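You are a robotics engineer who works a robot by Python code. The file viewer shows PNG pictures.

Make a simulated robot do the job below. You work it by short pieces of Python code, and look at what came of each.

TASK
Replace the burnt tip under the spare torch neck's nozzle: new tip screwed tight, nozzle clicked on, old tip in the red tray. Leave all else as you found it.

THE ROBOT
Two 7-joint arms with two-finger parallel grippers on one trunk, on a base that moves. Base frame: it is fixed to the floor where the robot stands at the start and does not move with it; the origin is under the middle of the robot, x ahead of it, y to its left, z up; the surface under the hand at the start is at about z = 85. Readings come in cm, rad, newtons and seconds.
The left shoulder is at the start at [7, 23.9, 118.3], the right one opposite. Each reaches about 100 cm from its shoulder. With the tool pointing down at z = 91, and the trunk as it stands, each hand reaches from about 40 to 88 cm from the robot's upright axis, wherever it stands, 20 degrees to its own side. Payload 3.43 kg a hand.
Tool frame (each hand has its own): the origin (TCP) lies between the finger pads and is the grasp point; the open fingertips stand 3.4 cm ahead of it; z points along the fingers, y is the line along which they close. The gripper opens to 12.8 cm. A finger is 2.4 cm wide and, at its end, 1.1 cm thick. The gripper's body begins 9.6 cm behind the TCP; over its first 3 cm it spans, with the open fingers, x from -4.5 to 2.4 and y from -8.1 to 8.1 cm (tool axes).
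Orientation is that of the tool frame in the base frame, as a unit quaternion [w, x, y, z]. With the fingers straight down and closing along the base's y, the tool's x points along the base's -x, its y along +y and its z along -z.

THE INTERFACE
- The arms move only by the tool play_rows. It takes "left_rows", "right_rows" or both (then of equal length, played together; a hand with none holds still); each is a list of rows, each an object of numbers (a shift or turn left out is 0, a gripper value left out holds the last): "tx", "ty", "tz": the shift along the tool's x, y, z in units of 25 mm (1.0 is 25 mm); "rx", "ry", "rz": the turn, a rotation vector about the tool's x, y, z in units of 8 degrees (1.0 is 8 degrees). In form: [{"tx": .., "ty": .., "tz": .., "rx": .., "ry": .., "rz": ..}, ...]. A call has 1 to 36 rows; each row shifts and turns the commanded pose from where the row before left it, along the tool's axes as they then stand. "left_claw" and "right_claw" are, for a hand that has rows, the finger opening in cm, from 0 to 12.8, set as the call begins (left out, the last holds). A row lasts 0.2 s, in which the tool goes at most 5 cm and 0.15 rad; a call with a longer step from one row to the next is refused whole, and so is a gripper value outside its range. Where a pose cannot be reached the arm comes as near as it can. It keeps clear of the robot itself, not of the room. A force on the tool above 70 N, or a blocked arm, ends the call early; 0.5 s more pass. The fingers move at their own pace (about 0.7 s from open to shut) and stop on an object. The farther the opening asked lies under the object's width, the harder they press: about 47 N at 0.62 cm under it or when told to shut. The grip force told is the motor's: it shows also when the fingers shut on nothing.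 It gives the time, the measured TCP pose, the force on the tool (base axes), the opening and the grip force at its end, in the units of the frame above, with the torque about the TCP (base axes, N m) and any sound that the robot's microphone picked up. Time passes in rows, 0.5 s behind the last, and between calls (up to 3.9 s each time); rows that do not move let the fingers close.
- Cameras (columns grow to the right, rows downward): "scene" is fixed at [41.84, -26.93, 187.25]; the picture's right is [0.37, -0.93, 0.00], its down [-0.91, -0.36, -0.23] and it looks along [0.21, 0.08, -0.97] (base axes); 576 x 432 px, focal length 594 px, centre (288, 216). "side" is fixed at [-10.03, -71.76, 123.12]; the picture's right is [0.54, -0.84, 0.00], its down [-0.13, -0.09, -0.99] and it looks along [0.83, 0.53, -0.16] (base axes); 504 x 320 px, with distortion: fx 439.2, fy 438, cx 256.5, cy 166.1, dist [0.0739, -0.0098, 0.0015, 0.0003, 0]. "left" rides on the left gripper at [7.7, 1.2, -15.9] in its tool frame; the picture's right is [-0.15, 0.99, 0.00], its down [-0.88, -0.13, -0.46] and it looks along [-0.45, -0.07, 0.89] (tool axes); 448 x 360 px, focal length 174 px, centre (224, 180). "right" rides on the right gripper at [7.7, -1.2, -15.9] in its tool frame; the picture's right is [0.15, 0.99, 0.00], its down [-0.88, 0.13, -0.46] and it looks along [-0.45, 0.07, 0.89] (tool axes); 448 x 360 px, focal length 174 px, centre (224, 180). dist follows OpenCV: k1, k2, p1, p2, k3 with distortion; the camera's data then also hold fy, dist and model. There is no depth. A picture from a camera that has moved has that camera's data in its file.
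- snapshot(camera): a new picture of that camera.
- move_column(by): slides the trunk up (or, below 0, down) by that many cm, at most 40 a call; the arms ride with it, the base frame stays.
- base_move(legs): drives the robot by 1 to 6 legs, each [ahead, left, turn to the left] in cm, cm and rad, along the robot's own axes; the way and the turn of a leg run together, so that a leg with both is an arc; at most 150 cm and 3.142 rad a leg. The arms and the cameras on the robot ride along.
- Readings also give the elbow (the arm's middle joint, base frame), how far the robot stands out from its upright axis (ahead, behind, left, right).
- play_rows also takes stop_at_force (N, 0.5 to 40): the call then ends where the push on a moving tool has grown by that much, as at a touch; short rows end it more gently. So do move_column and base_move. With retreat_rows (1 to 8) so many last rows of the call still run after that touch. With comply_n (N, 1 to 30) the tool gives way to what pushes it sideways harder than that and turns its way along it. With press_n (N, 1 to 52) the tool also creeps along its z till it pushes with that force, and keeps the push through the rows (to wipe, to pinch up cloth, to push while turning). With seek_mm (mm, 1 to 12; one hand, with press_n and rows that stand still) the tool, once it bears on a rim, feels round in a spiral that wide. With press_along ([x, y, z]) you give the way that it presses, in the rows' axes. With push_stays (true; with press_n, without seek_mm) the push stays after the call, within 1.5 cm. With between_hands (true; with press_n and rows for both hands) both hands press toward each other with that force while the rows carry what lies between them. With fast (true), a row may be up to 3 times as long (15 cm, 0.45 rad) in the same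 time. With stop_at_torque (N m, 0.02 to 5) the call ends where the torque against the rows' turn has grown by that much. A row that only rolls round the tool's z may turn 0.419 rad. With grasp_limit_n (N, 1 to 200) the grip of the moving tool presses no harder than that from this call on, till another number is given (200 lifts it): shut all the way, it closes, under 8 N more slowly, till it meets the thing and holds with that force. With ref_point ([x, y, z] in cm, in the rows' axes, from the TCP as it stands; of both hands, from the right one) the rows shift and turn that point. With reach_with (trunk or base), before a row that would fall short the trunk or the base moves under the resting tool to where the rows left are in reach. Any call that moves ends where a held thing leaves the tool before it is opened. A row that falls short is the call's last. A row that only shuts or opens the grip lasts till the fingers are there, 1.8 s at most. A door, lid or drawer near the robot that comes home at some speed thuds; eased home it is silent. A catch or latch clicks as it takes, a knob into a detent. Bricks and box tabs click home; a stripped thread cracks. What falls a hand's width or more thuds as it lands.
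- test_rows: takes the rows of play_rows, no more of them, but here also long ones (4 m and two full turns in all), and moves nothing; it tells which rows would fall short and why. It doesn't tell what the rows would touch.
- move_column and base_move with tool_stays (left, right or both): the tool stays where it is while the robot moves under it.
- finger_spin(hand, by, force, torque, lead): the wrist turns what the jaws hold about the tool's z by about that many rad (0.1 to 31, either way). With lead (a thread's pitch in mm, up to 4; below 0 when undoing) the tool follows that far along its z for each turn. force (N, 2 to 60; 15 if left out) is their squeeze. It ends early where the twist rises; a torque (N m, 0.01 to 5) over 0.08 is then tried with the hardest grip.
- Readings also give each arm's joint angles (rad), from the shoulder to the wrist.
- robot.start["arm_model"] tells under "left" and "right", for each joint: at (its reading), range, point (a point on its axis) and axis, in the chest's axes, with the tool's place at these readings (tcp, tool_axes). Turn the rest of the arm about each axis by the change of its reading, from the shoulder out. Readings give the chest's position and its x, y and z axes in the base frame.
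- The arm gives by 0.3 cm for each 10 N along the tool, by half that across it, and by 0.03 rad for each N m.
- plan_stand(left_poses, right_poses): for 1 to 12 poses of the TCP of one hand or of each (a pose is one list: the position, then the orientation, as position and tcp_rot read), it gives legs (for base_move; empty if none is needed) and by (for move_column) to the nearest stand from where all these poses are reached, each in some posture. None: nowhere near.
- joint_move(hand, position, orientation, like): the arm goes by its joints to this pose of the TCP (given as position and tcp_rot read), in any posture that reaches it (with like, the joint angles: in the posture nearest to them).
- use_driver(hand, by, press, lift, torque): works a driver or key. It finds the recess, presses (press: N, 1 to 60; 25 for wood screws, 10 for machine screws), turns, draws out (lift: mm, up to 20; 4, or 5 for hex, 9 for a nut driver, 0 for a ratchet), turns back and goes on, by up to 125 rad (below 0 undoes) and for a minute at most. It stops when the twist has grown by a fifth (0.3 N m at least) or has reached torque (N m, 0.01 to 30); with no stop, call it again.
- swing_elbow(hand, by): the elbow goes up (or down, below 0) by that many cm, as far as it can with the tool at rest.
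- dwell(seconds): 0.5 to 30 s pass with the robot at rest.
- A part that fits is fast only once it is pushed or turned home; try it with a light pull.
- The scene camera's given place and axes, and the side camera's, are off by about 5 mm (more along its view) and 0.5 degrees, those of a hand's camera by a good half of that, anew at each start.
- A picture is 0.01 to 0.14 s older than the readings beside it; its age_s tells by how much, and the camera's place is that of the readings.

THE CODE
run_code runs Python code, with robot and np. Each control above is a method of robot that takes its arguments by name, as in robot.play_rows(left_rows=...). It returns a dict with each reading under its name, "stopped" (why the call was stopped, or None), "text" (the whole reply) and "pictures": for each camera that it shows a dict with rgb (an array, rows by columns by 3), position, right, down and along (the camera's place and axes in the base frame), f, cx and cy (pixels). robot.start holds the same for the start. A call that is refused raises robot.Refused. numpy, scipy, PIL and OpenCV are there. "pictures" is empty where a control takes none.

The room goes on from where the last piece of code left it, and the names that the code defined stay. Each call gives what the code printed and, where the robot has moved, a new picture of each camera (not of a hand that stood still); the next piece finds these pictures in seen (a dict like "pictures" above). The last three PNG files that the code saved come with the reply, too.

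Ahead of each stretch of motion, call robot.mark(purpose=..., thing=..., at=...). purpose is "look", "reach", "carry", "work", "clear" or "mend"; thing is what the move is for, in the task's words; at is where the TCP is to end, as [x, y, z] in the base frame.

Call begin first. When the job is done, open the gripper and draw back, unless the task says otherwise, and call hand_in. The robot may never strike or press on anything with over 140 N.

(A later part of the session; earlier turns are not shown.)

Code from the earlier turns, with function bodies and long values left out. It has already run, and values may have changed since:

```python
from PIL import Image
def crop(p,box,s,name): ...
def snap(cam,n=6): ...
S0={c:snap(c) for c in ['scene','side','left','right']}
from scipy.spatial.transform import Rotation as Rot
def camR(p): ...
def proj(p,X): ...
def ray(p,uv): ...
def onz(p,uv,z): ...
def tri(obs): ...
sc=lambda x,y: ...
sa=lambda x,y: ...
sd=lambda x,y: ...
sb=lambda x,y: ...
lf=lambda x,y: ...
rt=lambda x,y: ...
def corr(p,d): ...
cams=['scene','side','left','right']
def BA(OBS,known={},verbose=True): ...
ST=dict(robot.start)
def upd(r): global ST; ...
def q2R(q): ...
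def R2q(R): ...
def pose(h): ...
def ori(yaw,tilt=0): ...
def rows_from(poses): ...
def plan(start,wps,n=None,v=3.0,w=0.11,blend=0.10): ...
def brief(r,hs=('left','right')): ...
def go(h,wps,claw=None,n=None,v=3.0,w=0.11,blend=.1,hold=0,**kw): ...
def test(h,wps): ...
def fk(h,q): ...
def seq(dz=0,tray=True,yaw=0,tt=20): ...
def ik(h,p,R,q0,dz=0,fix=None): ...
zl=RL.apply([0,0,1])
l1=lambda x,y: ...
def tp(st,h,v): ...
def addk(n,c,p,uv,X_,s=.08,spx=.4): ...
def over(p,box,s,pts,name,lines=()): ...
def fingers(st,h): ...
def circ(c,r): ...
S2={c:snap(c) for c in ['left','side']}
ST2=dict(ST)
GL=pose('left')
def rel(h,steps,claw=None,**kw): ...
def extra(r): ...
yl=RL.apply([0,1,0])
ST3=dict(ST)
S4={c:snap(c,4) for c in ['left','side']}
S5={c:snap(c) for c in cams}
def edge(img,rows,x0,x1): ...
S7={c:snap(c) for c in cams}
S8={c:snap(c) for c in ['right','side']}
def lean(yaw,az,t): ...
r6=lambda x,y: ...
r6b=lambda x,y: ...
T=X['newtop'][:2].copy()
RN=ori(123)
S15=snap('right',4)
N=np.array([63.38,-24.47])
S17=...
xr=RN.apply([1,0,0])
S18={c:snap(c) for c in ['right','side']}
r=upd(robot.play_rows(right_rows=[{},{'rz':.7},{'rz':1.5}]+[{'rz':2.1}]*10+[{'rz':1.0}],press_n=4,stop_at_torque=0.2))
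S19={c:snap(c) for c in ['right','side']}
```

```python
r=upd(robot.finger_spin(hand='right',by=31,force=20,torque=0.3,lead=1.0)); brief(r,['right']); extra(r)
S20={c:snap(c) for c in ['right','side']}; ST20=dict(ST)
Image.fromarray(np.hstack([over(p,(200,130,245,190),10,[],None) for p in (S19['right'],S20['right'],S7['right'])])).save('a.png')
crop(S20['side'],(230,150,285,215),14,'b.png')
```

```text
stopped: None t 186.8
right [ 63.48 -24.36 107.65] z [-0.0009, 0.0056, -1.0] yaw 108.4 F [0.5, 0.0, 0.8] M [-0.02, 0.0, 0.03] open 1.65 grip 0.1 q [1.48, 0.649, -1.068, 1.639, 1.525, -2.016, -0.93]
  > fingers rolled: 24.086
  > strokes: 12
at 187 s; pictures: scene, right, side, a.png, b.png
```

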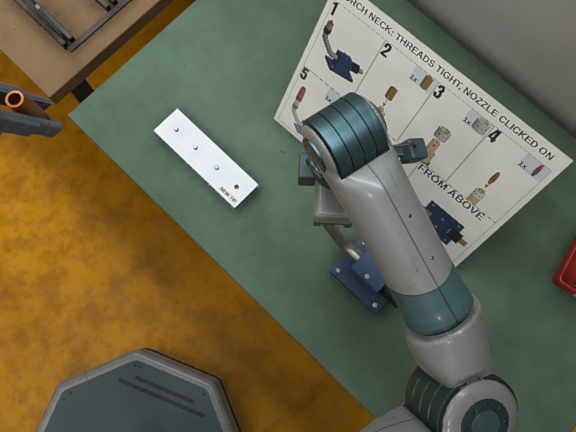

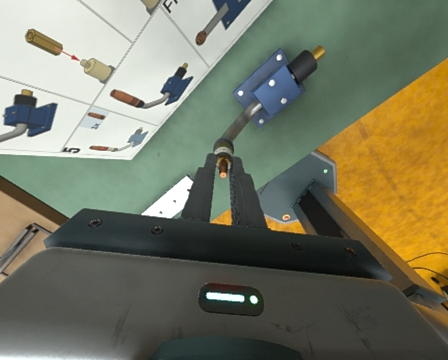

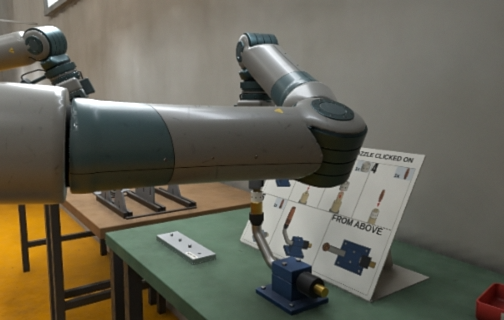

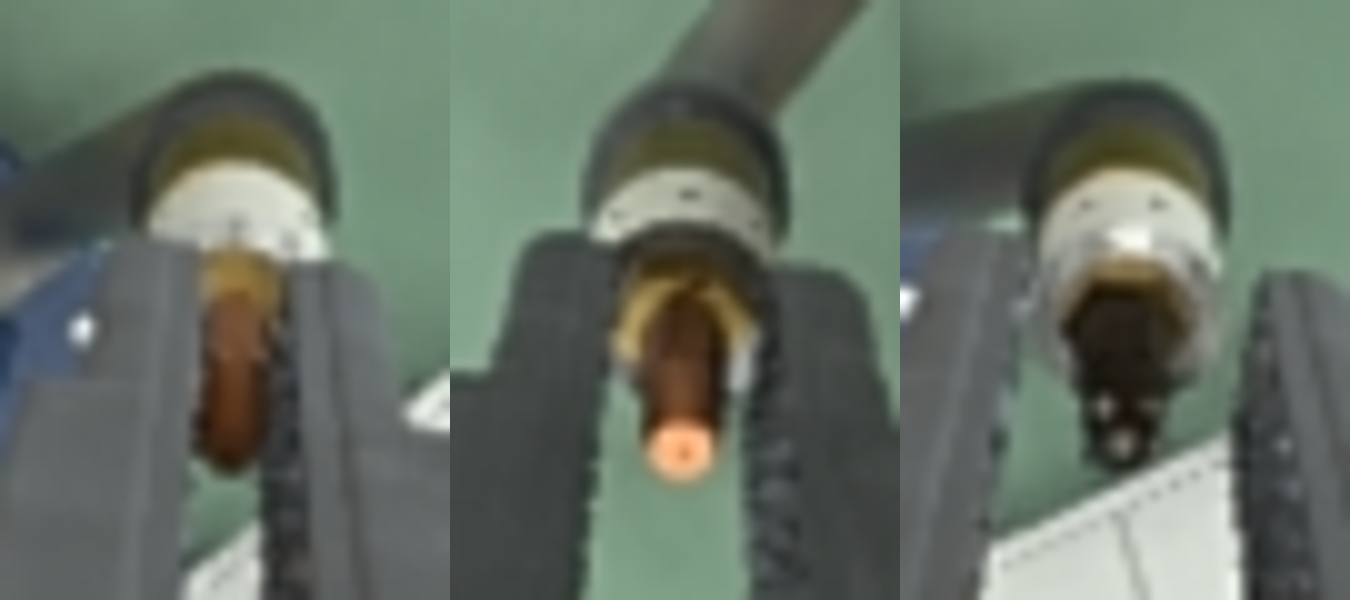

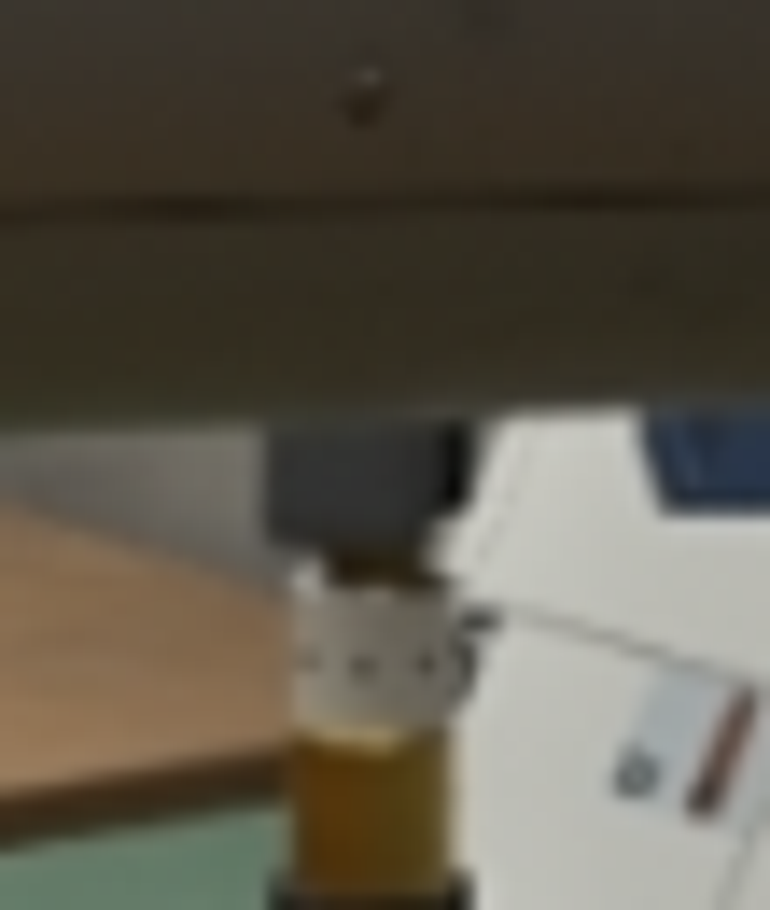

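```python
print(r['text'])
crop(snap('left'),(110,170,180,250),12,'a.png')
```

```text
time: 186.8
left_position: [57.93, 17.02, 112.75]
left_tcp_rot: [0.202, 0.335, 0.917, -0.076]
left_wrist_force: [0.2, -0.2, -0.8]
left_mean force: [0.0, 0.1, -1.71]
left_moment: [0.01, 0.0, 0.0]
left_opening: 2.95
left_grip_force: 47.1
left_joint angles: [1.843, 0.846, -1.47, 2.063, -1.492, 1.375, -2.588]
left_elbow: [36.67, 54.17, 127.32]
right_position: [63.48, -24.36, 107.65]
right_tcp_rot: [-0.002, 0.811, -0.585, -0.002]
right_wrist_force: [0.5, 0.0, 0.8]
right_mean force: [-0.48, 0.1, 0.03]
right_moment: [-0.02, 0.0, 0.03]
right_opening: 1.65
right_grip_force: 0.1
right_joint angles: [1.48, 0.649, -1.068, 1.639, 1.525, -2.016, -0.93]
right_elbow: [42.88, -47.97, 117.18]
trunk travel left (down, up): [-66.4, 27.6]
robot x, y, heading: [0.03, -0.02, 0.002]
stands out: [70.4, 29.9, 61.1, 56.2]
chest position: [0.48, 0.11, 118.68]
chest axes: [[1.0, 0.0001, -0.0044], [-0.0001, 1.0, -0.0002], [0.0044, 0.0002, 1.0]]
fingers rolled: 24.086
strokes: 12
at 187 s; pictures: a.png
```

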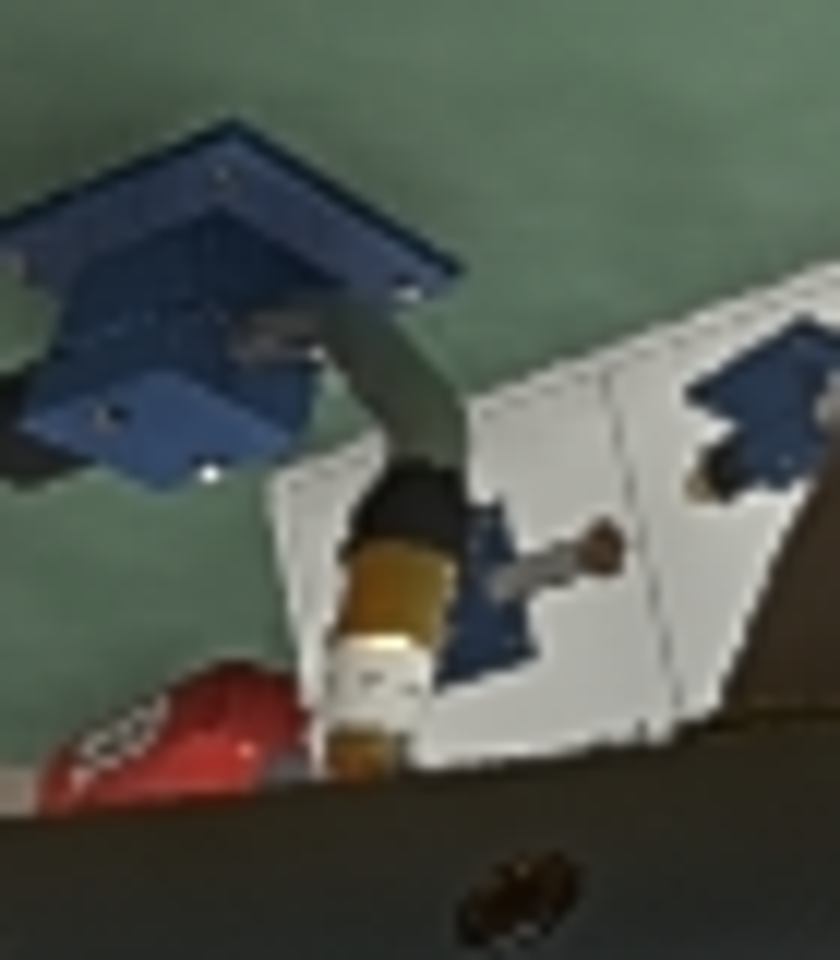

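```python
r=upd(robot.play_rows(right_rows=[{'tz':-.08/2.5},{},{}],right_claw=0)); brief(r,['right']); extra(r)
r=upd(robot.play_rows(right_rows=[{'rz':.5}]*24,stop_at_torque=0.3)); brief(r,['right']); extra(r)
S21={c:snap(c) for c in ['right','side']}; ST21=dict(ST)
Image.fromarray(np.hstack([over(p,(200,130,245,190),10,[],None) for p in (S20['right'],S21['right'],S8['right'])])).save('a.png')
```

```text
stopped: None t 187.8
right [ 63.47 -24.37 107.65] z [-0.0009, 0.0056, -1.0] yaw 108.5 F [-1.4, 1.9, 0.5] M [0.05, 0.0, 0.04] open 0.86 grip 46.6 q [1.51, 0.658, -1.101, 1.635, 1.55, -1.998, -0.93]
  > right joints allow a turn about the tool's z of: [3.84, -1.92]
stopped: None t 194.7
right [ 63.49 -24.4  107.67] z [0.0031, 0.0084, -1.0] yaw 12.5 F [1.6, -0.5, -0.3] M [-0.15, -0.13, 0.08] open 0.95 grip 46.7 q [1.714, 0.71, -1.433, 1.642, 1.696, -1.782, 0.733]
  > right joints allow a turn about the tool's z of: [2.269, -3.665]
at 195 s; pictures: scene, right, side, a.png
```

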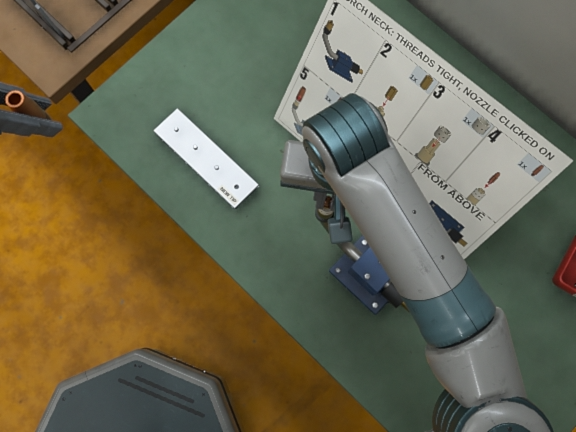

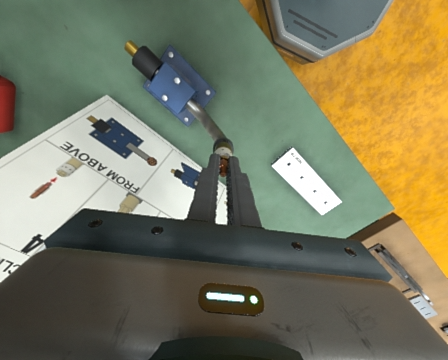

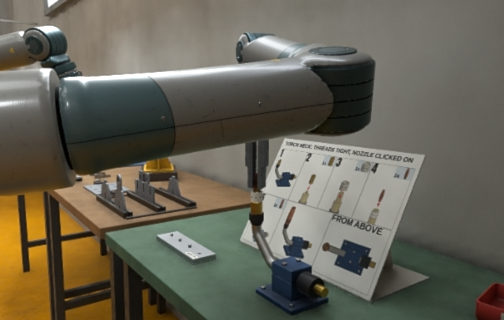

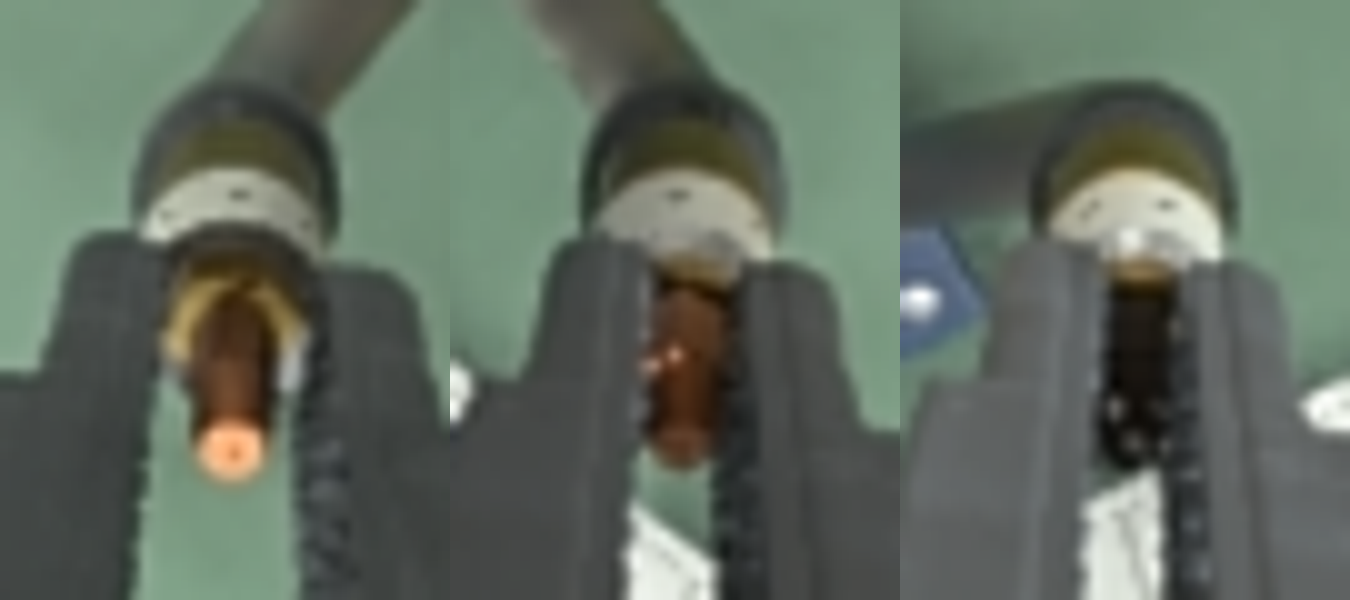

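```python
rr=robot.snapshot(camera='side'); print(rr['text'])
Ms=[robot.snapshot(camera='side').get('right_moment') for i in range(8)]; print(Ms)
Image.fromarray(np.hstack([over(p,(240,160,275,210),14,[],None) for p in (S5['side'],S21['side'])])).save('a.png')
Image.fromarray(np.hstack([over(p,(208,145,238,185),16,[],None) for p in (S15,S20['right'],S21['right'])])).save('b.png')
```

```text
taken
[None, None, None, None, None, None, None, None]
at 195 s; pictures: a.png, b.png
```

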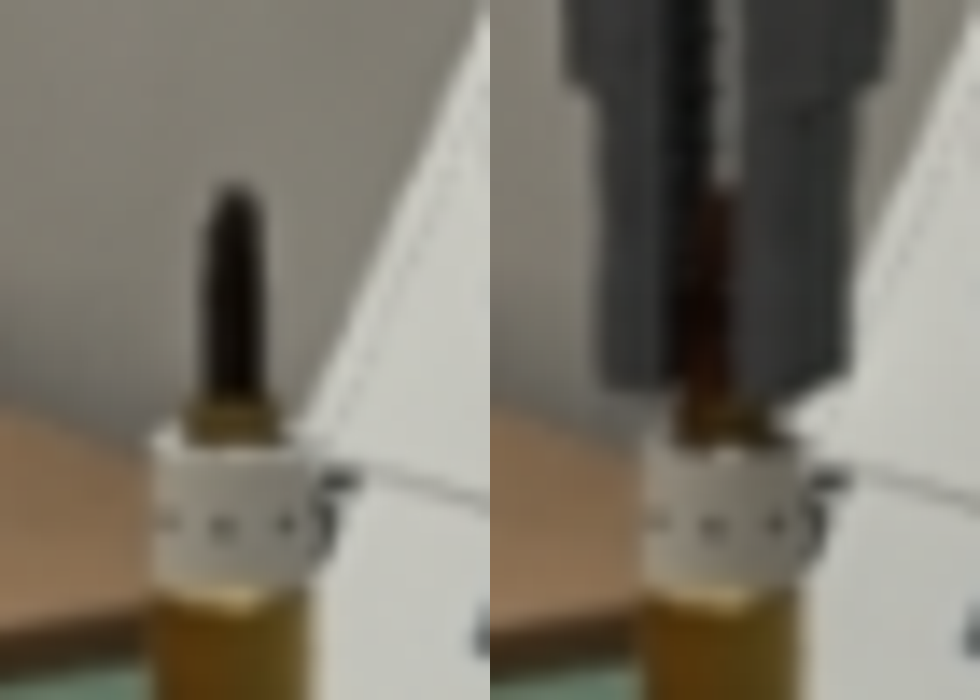

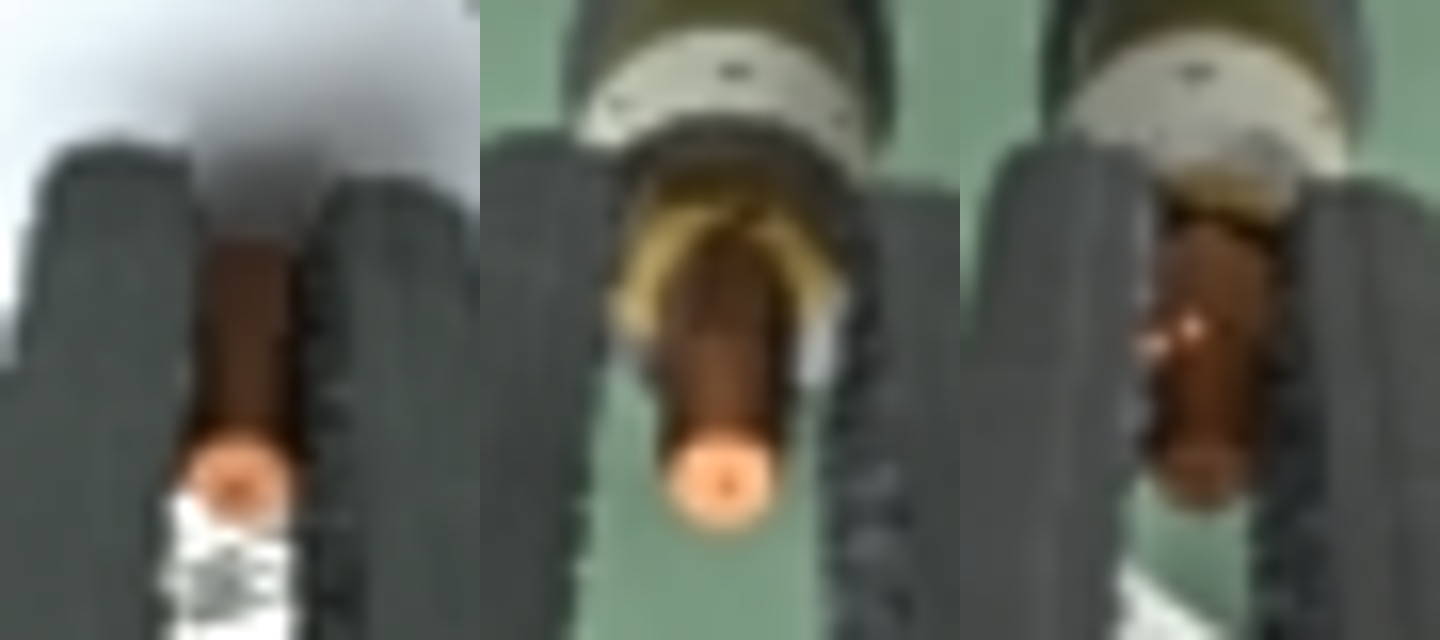

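```python
p,R=pose('right')
robot.mark(purpose='clear',thing='new tip',at=(p+[0,0,5]).tolist())
r=rel('right',[[0,0,0],[0,0,.6],[0,0,1.2],[0,0,1.6],[0,0,1.6]],claw=3.5); brief(r,['right']); extra(r)
NL=np.array([63.60,-24.43]); RLg=Rot.concatenate([q2R(s['left_tcp_rot']) for s in (ST2,ST3)]).mean()
robot.mark(purpose='carry',thing='nozzle',at=[NL[0],NL[1],102.5])
n=16
rrows=rows_from(plan(pose('right'),[([54,-57,116],R)],n))
lrows=rows_from(plan(pose('left'),[(np.r_[NL+[0,4],113.3],RLg),(np.r_[NL,112.6],RLg)],n))
t=robot.test_rows(left_rows=lrows,right_rows=rrows)['text']; print(t)
if t.startswith('every row'):
    r=upd(robot.play_rows(left_rows=lrows,right_rows=rrows)); brief(r); extra(r)
    S22={c:snap(c) for c in cams}; ST22=dict(ST)
    Image.fromarray(np.hstack([over(p,(190,80,255,230),8,[],None) for p in (S4['left'],S22['left'])])).save('a.png')
    Image.fromarray(np.hstack([over(p,(220,120,290,240),9,[],None) for p in (S4['side'],S22['side'])])).save('b.png')
    crop(S22['right'],(80,110,380,240),5,'c.png')
```

```text
stopped: None t 196.4
right [ 63.46 -24.56 112.69] z [0.0013, 0.0062, -1.0] yaw 12.4 F [-0.3, 0.8, -0.3] M [0.01, -0.05, -0.01] open 3.56 grip 0.1 q [1.829, 0.693, -1.482, 1.587, 1.78, -1.808, 0.709]
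  > right joints allow a turn about the tool's z of: [2.269, -3.665]
every row is in reach
stopped: None t 200.9
left [ 63.6  -24.49 112.55] z [0.3187, -0.2725, -0.9079] yaw -40.2 F [-0.2, -1.2, -1.9] M [0.03, -0.01, 0.01] open 2.95 grip 46.9 q [1.848, -0.136, -1.515, 1.262, -1.604, 1.337, -2.403]
right [ 54.13 -56.91 116.06] z [0.0025, 0.0144, -0.9999] yaw 12.5 F [0.1, -0.7, -0.3] M [0.0, -0.01, 0.0] open 3.56 grip 0.1 q [1.96, 1.215, -1.508, 1.496, 1.691, -1.998, 0.094]
  > left joints allow a turn about the tool's z of: [0.524, -5.411]
  > right joints allow a turn about the tool's z of: [2.793, -2.967]
at 201 s; pictures: scene, right, left, side, a.png, b.png, c.png
```

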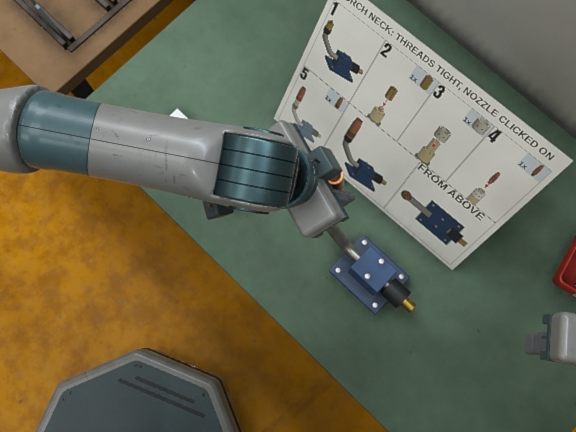

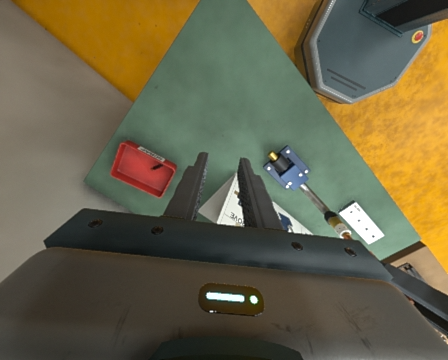

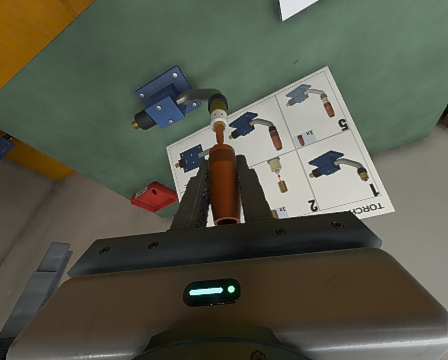

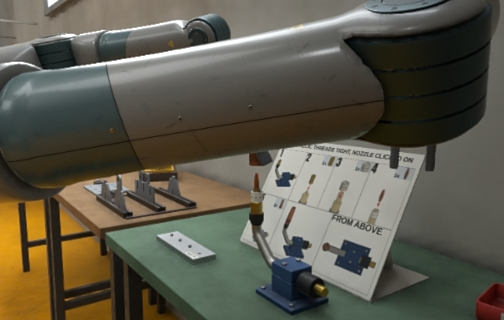

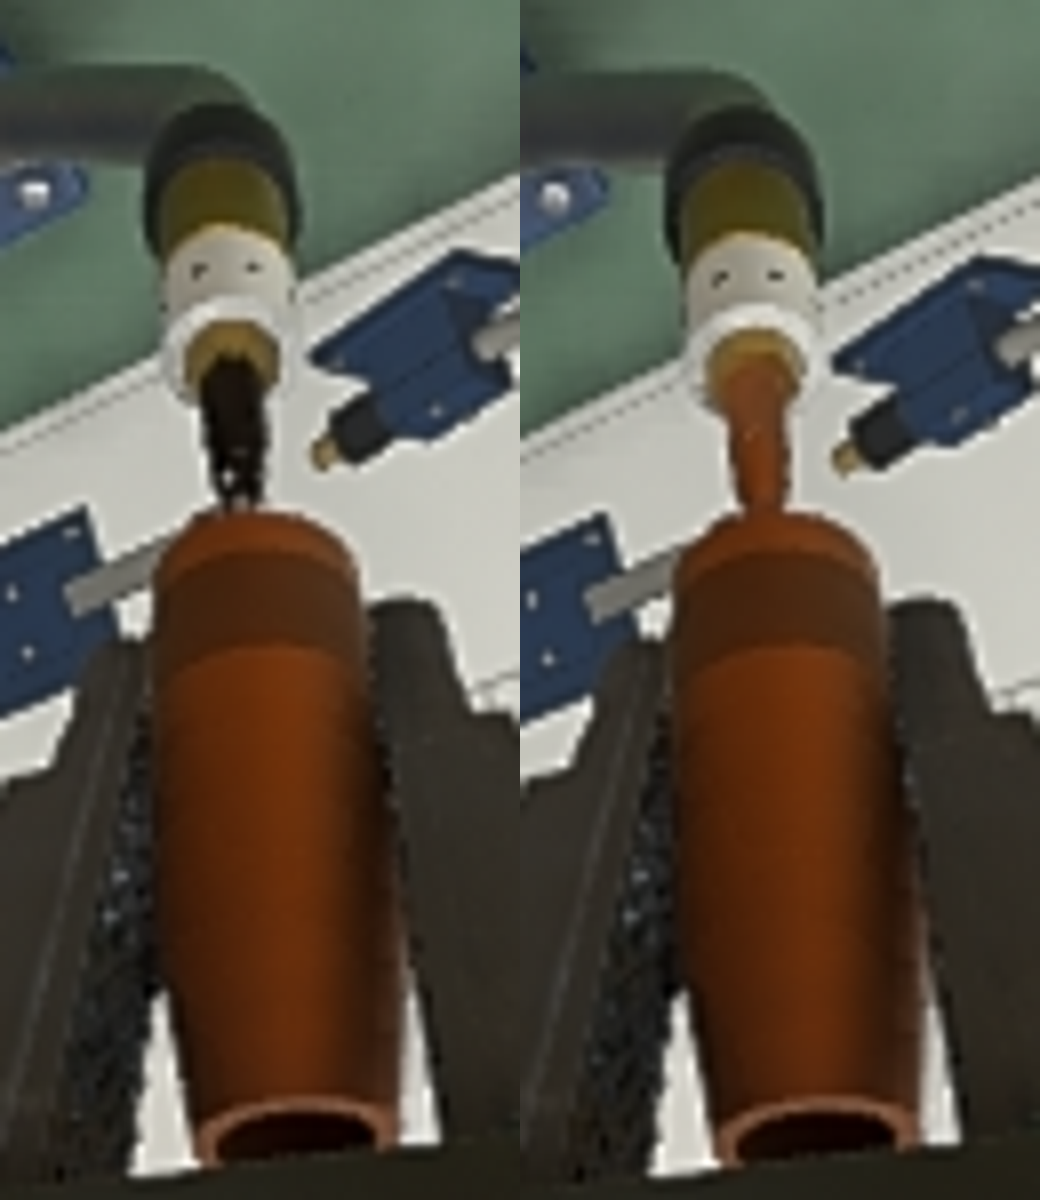

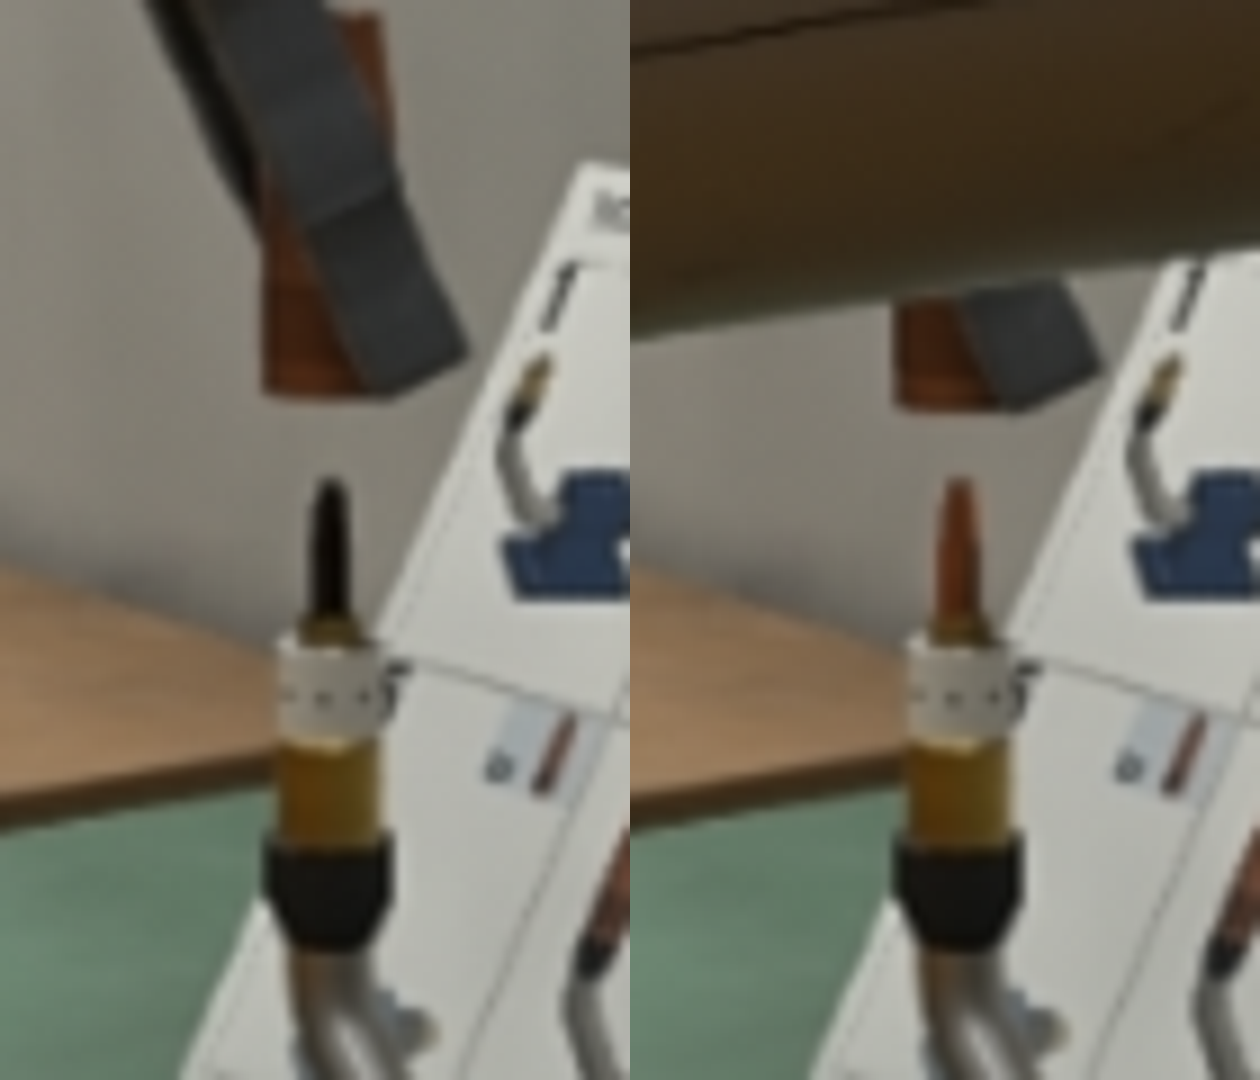

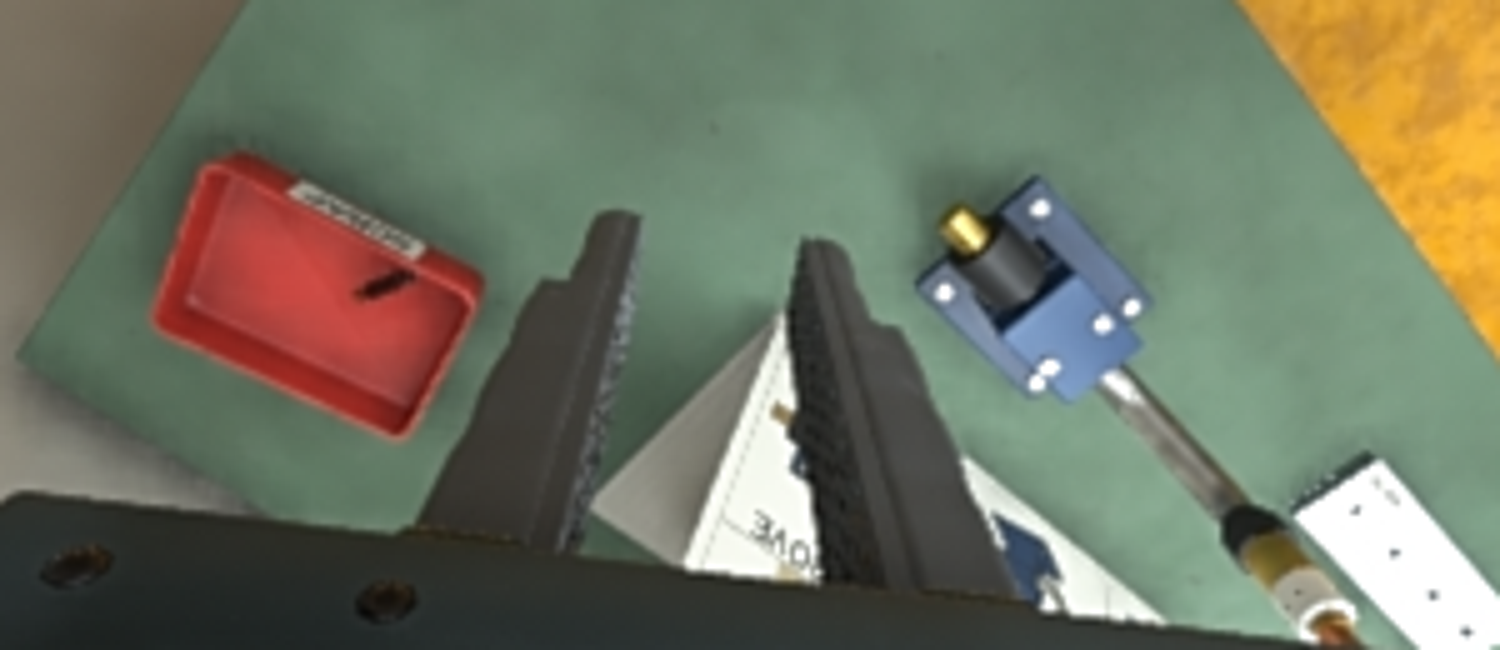

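```python
r=rel('left',[np.array([0,0,-.5])+yl*.03]+[[0,0,-.5]]*8+[[0,0,-.3]]*19,stop_at_force=7); brief(r,['left']); extra(r)
S23={c:snap(c,4) for c in ['left','side']}
Image.fromarray(np.hstack([over(p,(190,110,255,230),8,[],None) for p in (S2['left'],S23['left'])])).save('a.png')
Image.fromarray(np.hstack([over(p,(220,150,290,240),9,[],None) for p in (S2['side'],S23['side'])])).save('b.png')
```

```text
stopped: stopped in row 28 (left hand): the force on the tool changed by as much as was asked; the commanded pose now lies on the row's line, as far along as the tool got t 207.0
left [ 63.52 -24.6  103.47] z [0.3169, -0.2763, -0.9074] yaw -40.3 F [-1.9, -2.8, -1.3] M [-0.07, 0.08, 0.01] open 2.95 grip 47.2 q [1.731, -0.122, -1.606, 1.342, -1.714, 1.237, -2.327]
  > left joints allow a turn about the tool's z of: [0.524, -5.76]
  > stopped in row 28 (left hand): the force on the tool changed by as much as was asked; the commanded pose now lies on the row's line, as far along as the tool got
at 207 s; pictures: scene, left, side, a.png, b.png
```

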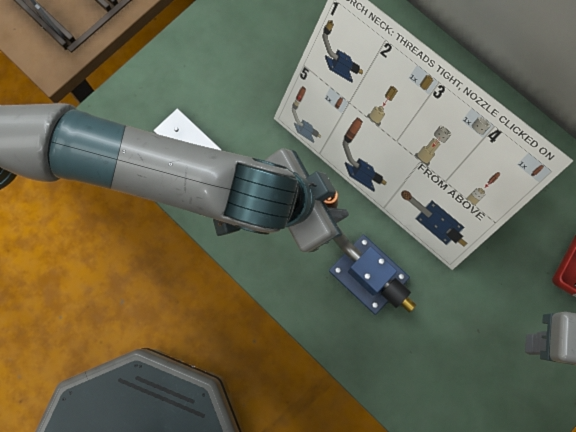

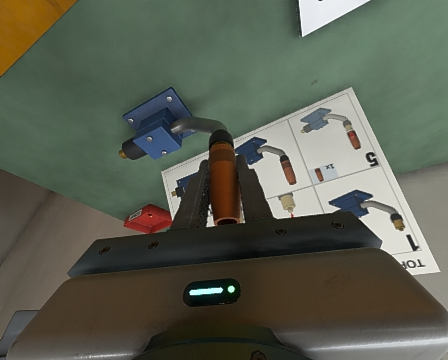

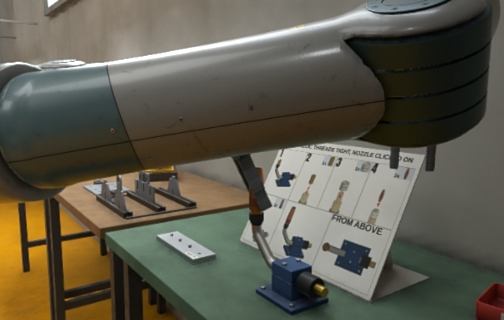

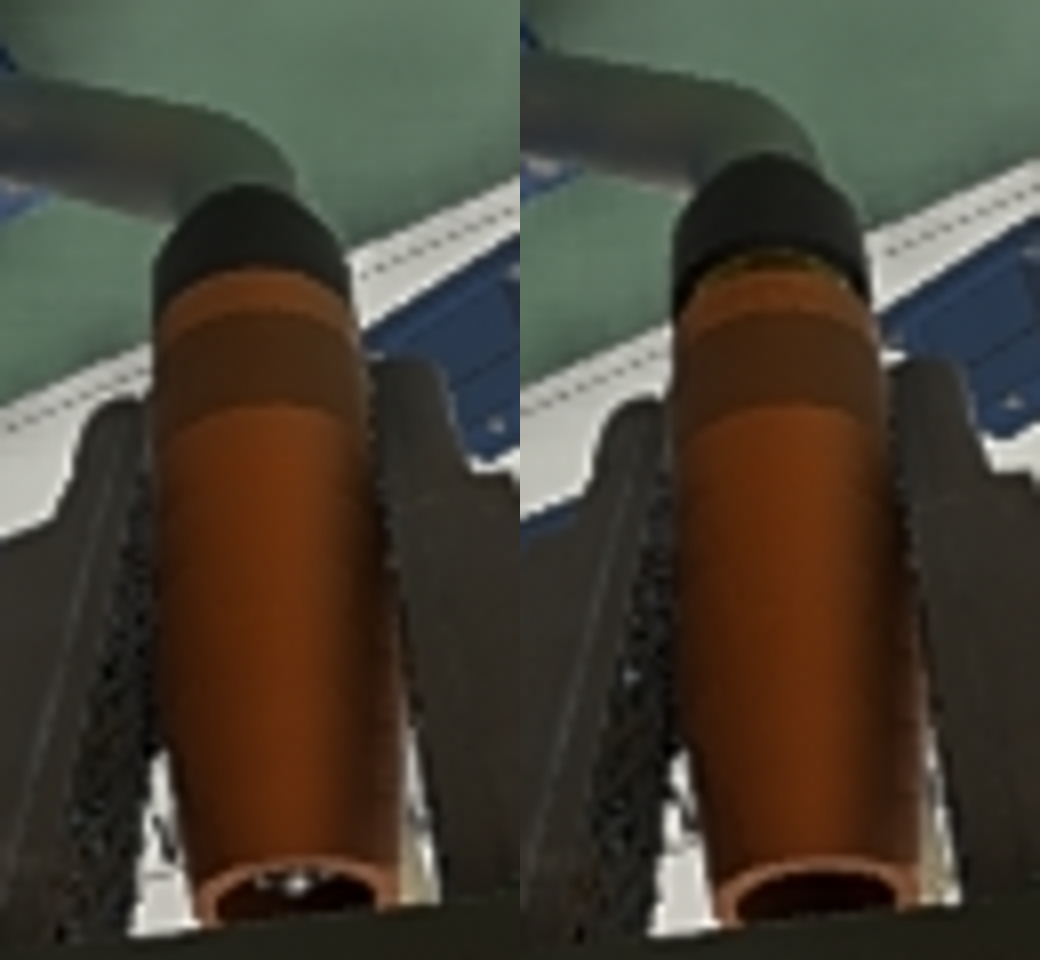

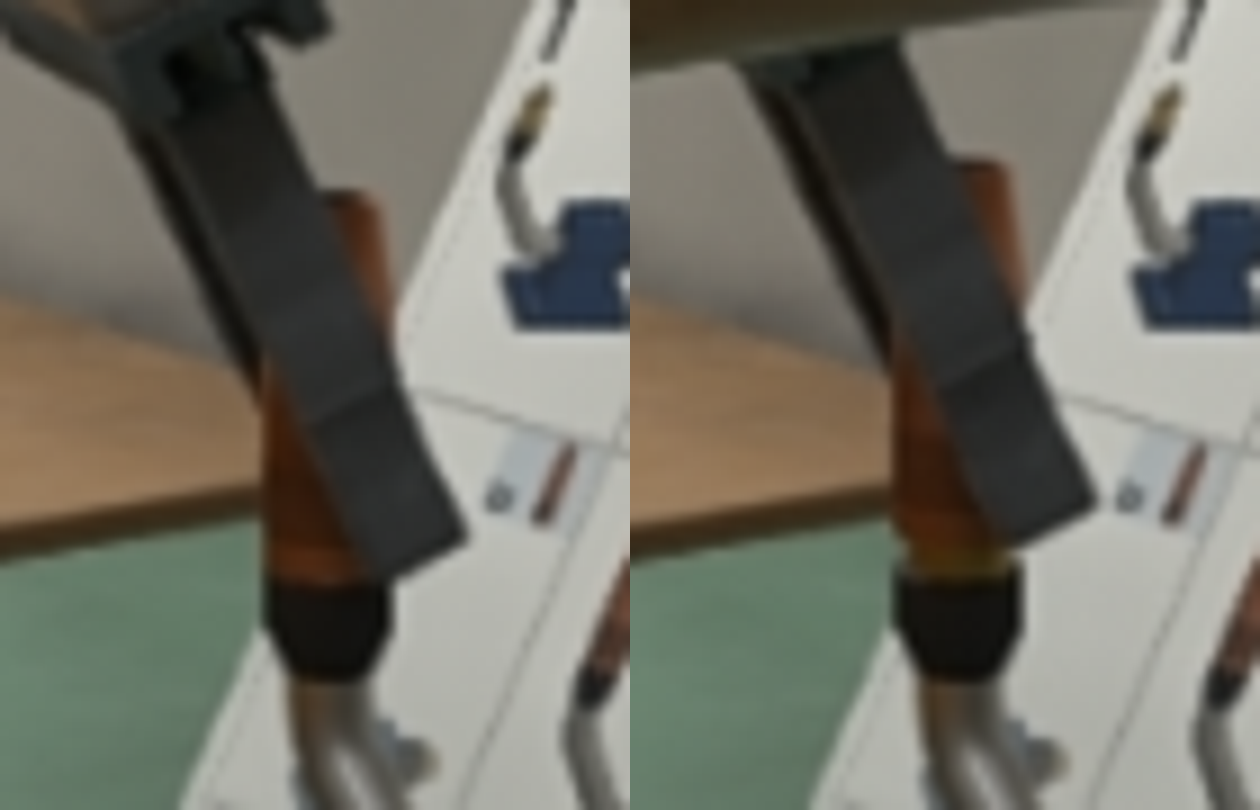

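```python
robot.mark(purpose='work',thing='nozzle',at=GL[0].tolist())
dn=pose('left')[1].inv().apply([0,0,-1])
r=upd(robot.play_rows(left_rows=[{'ty':-.06/2.5}]+[{}]*8,press_n=28,press_along=dn.tolist())); brief(r,['left']); extra(r); print(r.get('left_mean force'))
S24={c:snap(c,4) for c in ['left','side']}
Image.fromarray(np.hstack([over(p,(190,110,255,230),8,[],None) for p in (S2['left'],S24['left'])])).save('a.png')
Image.fromarray(np.hstack([over(p,(220,150,290,240),9,[],None) for p in (S2['side'],S24['side'])])).save('b.png')
```

```text
stopped: None t 208.9
left [ 63.56 -24.49 102.5 ] z [0.3248, -0.2765, -0.9045] yaw -40.2 F [-0.4, -3.4, 26.5] M [0.13, 0.12, -0.02] open 2.95 grip 47.2 q [1.719, -0.124, -1.616, 1.34, -1.73, 1.223, -2.323]
  > left joints allow a turn about the tool's z of: [0.698, -5.76]
  > heard: snap
[-0.49, -2.52, 18.0]
at 209 s; pictures: scene, left, side, a.png, b.png
```

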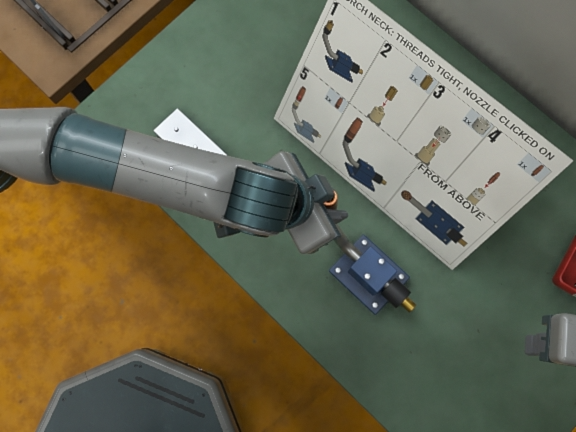

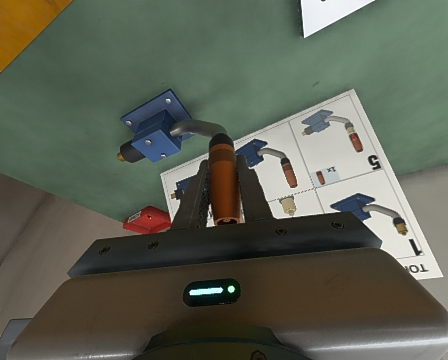

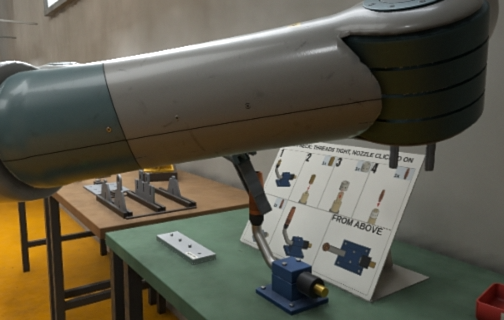

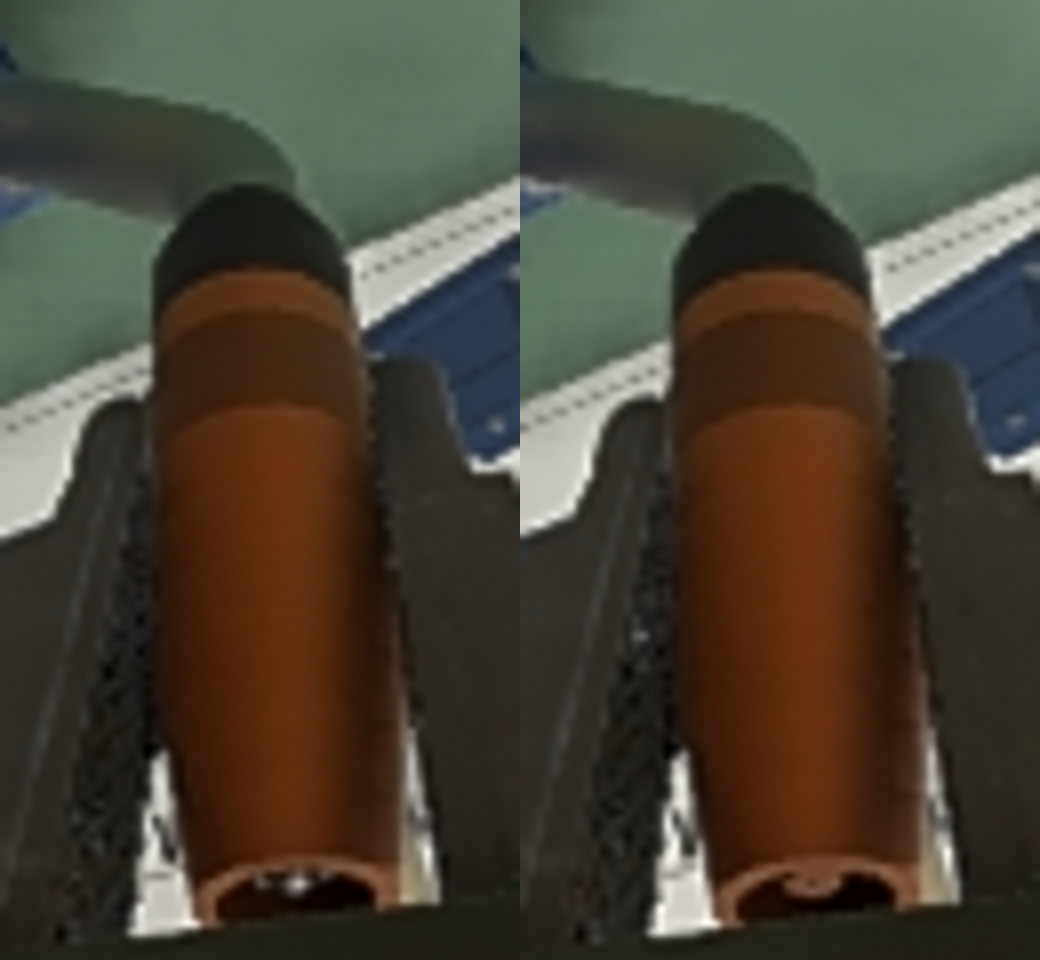

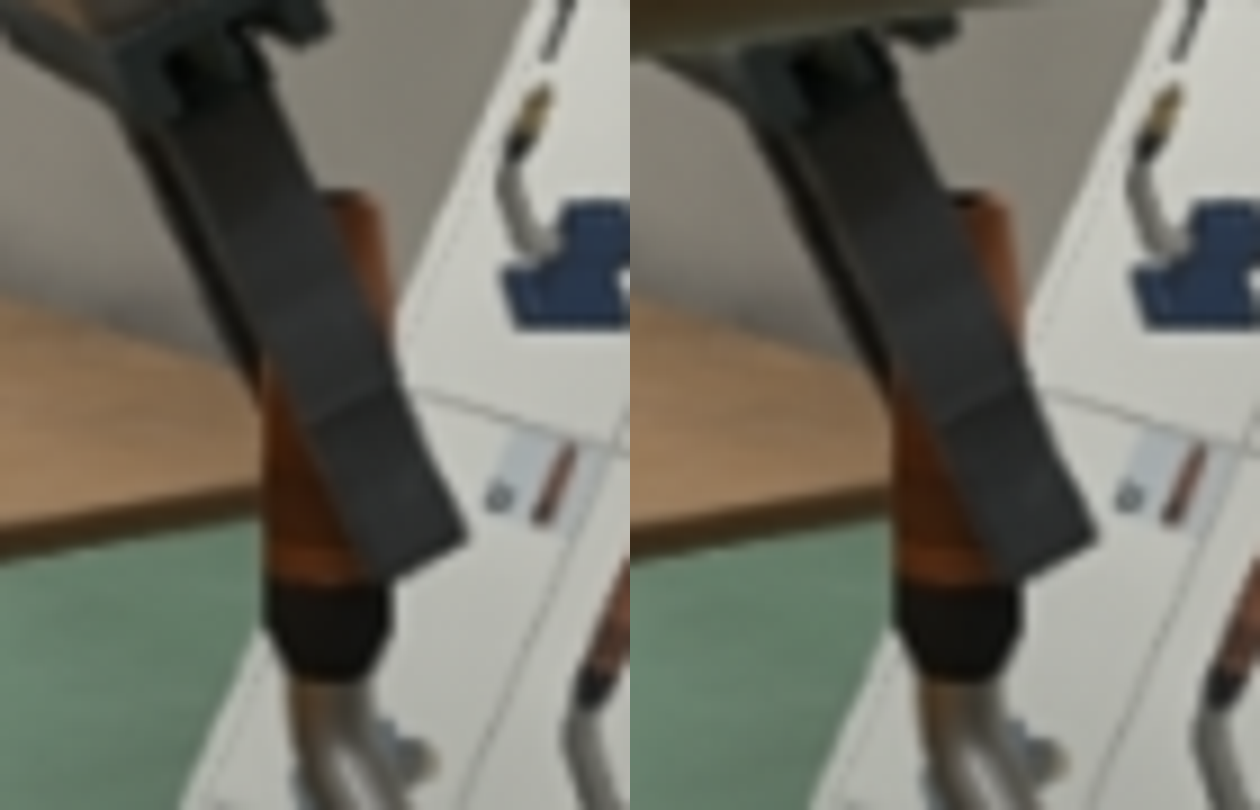

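```python
r=upd(robot.dwell(seconds=0.5)); f=r.get('left_mean force',r['left_wrist_force']); print(f)
for i in range(3):
    d=(f[2]+5.5)*0.027
    r=rel('left',[[0,0,d/3]]*3+[[0,0,0]]*2); f=r['left_wrist_force']; brief(r,['left']); extra(r); print(d,r.get('left_mean force'))
    if f[2]<-4 or pose('left')[0][2]>102.75: break
```

```text
[-0.04, -3.14, 26.8]
stopped: None t 210.5
left [ 63.57 -24.49 102.5 ] z [0.3238, -0.2741, -0.9056] yaw -40.1 F [-0.3, -1.8, 10.0] M [0.08, -0.03, 0.0] open 2.95 grip 47.5 q [1.721, -0.124, -1.616, 1.344, -1.73, 1.225, -2.32]
  > left joints allow a turn about the tool's z of: [0.698, -5.76]
0.8720999999999999 [-1.42, -2.03, 10.74]
stopped: None t 211.6
left [ 63.57 -24.49 102.5 ] z [0.3214, -0.2754, -0.906] yaw -40.2 F [-1.7, -1.5, 0.0] M [-0.07, -0.02, -0.02] open 2.95 grip 47.0 q [1.723, -0.122, -1.616, 1.347, -1.728, 1.227, -2.32]
  > left joints allow a turn about the tool's z of: [0.524, -5.76]
0.4185 [-2.13, -1.48, 1.13]
stopped: None t 212.7
left [ 63.57 -24.49 102.5 ] z [0.3214, -0.2754, -0.906] yaw -40.2 F [-1.7, -2.3, -1.2] M [0.01, -0.12, 0.01] open 2.95 grip 47.0 q [1.723, -0.122, -1.616, 1.347, -1.728, 1.227, -2.318]
  > left joints allow a turn about the tool's z of: [0.524, -5.76]
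0.1485 [-2.15, -1.56, -1.58]
at 213 s; pictures: scene, side
```

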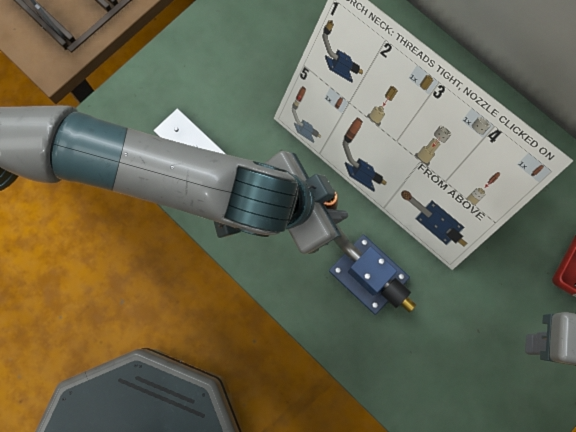

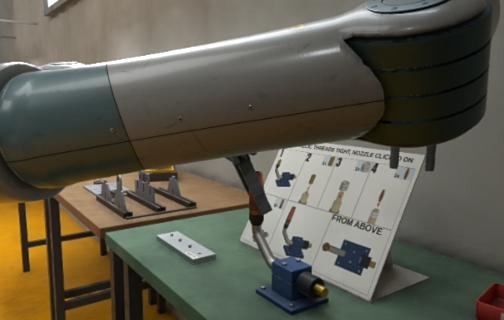

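```python
r=rel('left',[[0,0,.11]]*2+[[0,0,0]]*2); brief(r,['left']); extra(r); f=r.get('left_mean force'); print(f)
if f[2]<-4 and pose('left')[0][2]<102.65 and 'heard' not in r['text']:
    p,R=pose('left'); END=np.array([55,-6,120.])
    robot.mark(purpose='clear',thing='nozzle',at=END.tolist())
    rows=[{}]+rows_from(plan(pose('left'),[(p-14*zl,R),(END,R)],v=3.2,blend=.12))
    r=upd(robot.play_rows(left_rows=rows,left_claw=7.0)); brief(r); extra(r)
S25={c:snap(c) for c in cams}
Image.fromarray(np.hstack([over(p,(220,150,290,240),9,[],None) for p in (S0['side'],S25['side'])])).save('a.png')
Image.fromarray(np.hstack([over(p,(300,175,360,240),10,[],None) for p in (S0['scene'],S25['scene'])])).save('b.png')
crop(np.clip(3*np.abs(S0['scene']['rgb'].astype(int)-S25['scene']['rgb']),0,255).astype(np.uint8),(0,0,576,432),2,'c.png')
```

```text
stopped: None t 213.6
left [ 63.58 -24.5  102.5 ] z [0.3214, -0.2754, -0.906] yaw -40.2 F [-1.8, -3.1, -6.1] M [-0.02, -0.05, 0.01] open 2.95 grip 46.7 q [1.723, -0.122, -1.616, 1.347, -1.726, 1.229, -2.32]
  > left joints allow a turn about the tool's z of: [0.524, -5.76]
[-2.09, -1.66, -5.48]
stopped: None t 218.1
left [ 55.05  -5.97 120.41] z [0.3193, -0.275, -0.9069] yaw -40.3 F [-0.2, 0.1, -0.3] M [-0.02, 0.0, -0.01] open 6.97 grip 0.1 q [1.962, 0.307, -1.391, 1.848, -1.468, 1.466, -2.239]
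right [ 54.1  -56.89 116.04] z [0.0025, 0.0144, -0.9999] yaw 12.5 F [0.3, -0.1, 0.6] M [-0.02, -0.01, 0.03] open 3.56 grip 0.0 q [1.958, 1.215, -1.508, 1.492, 1.689, -1.997, 0.091]
  > left joints allow a turn about the tool's z of: [0.698, -6.109]
at 218 s; pictures: scene, left, side, a.png, b.png, c.png
```

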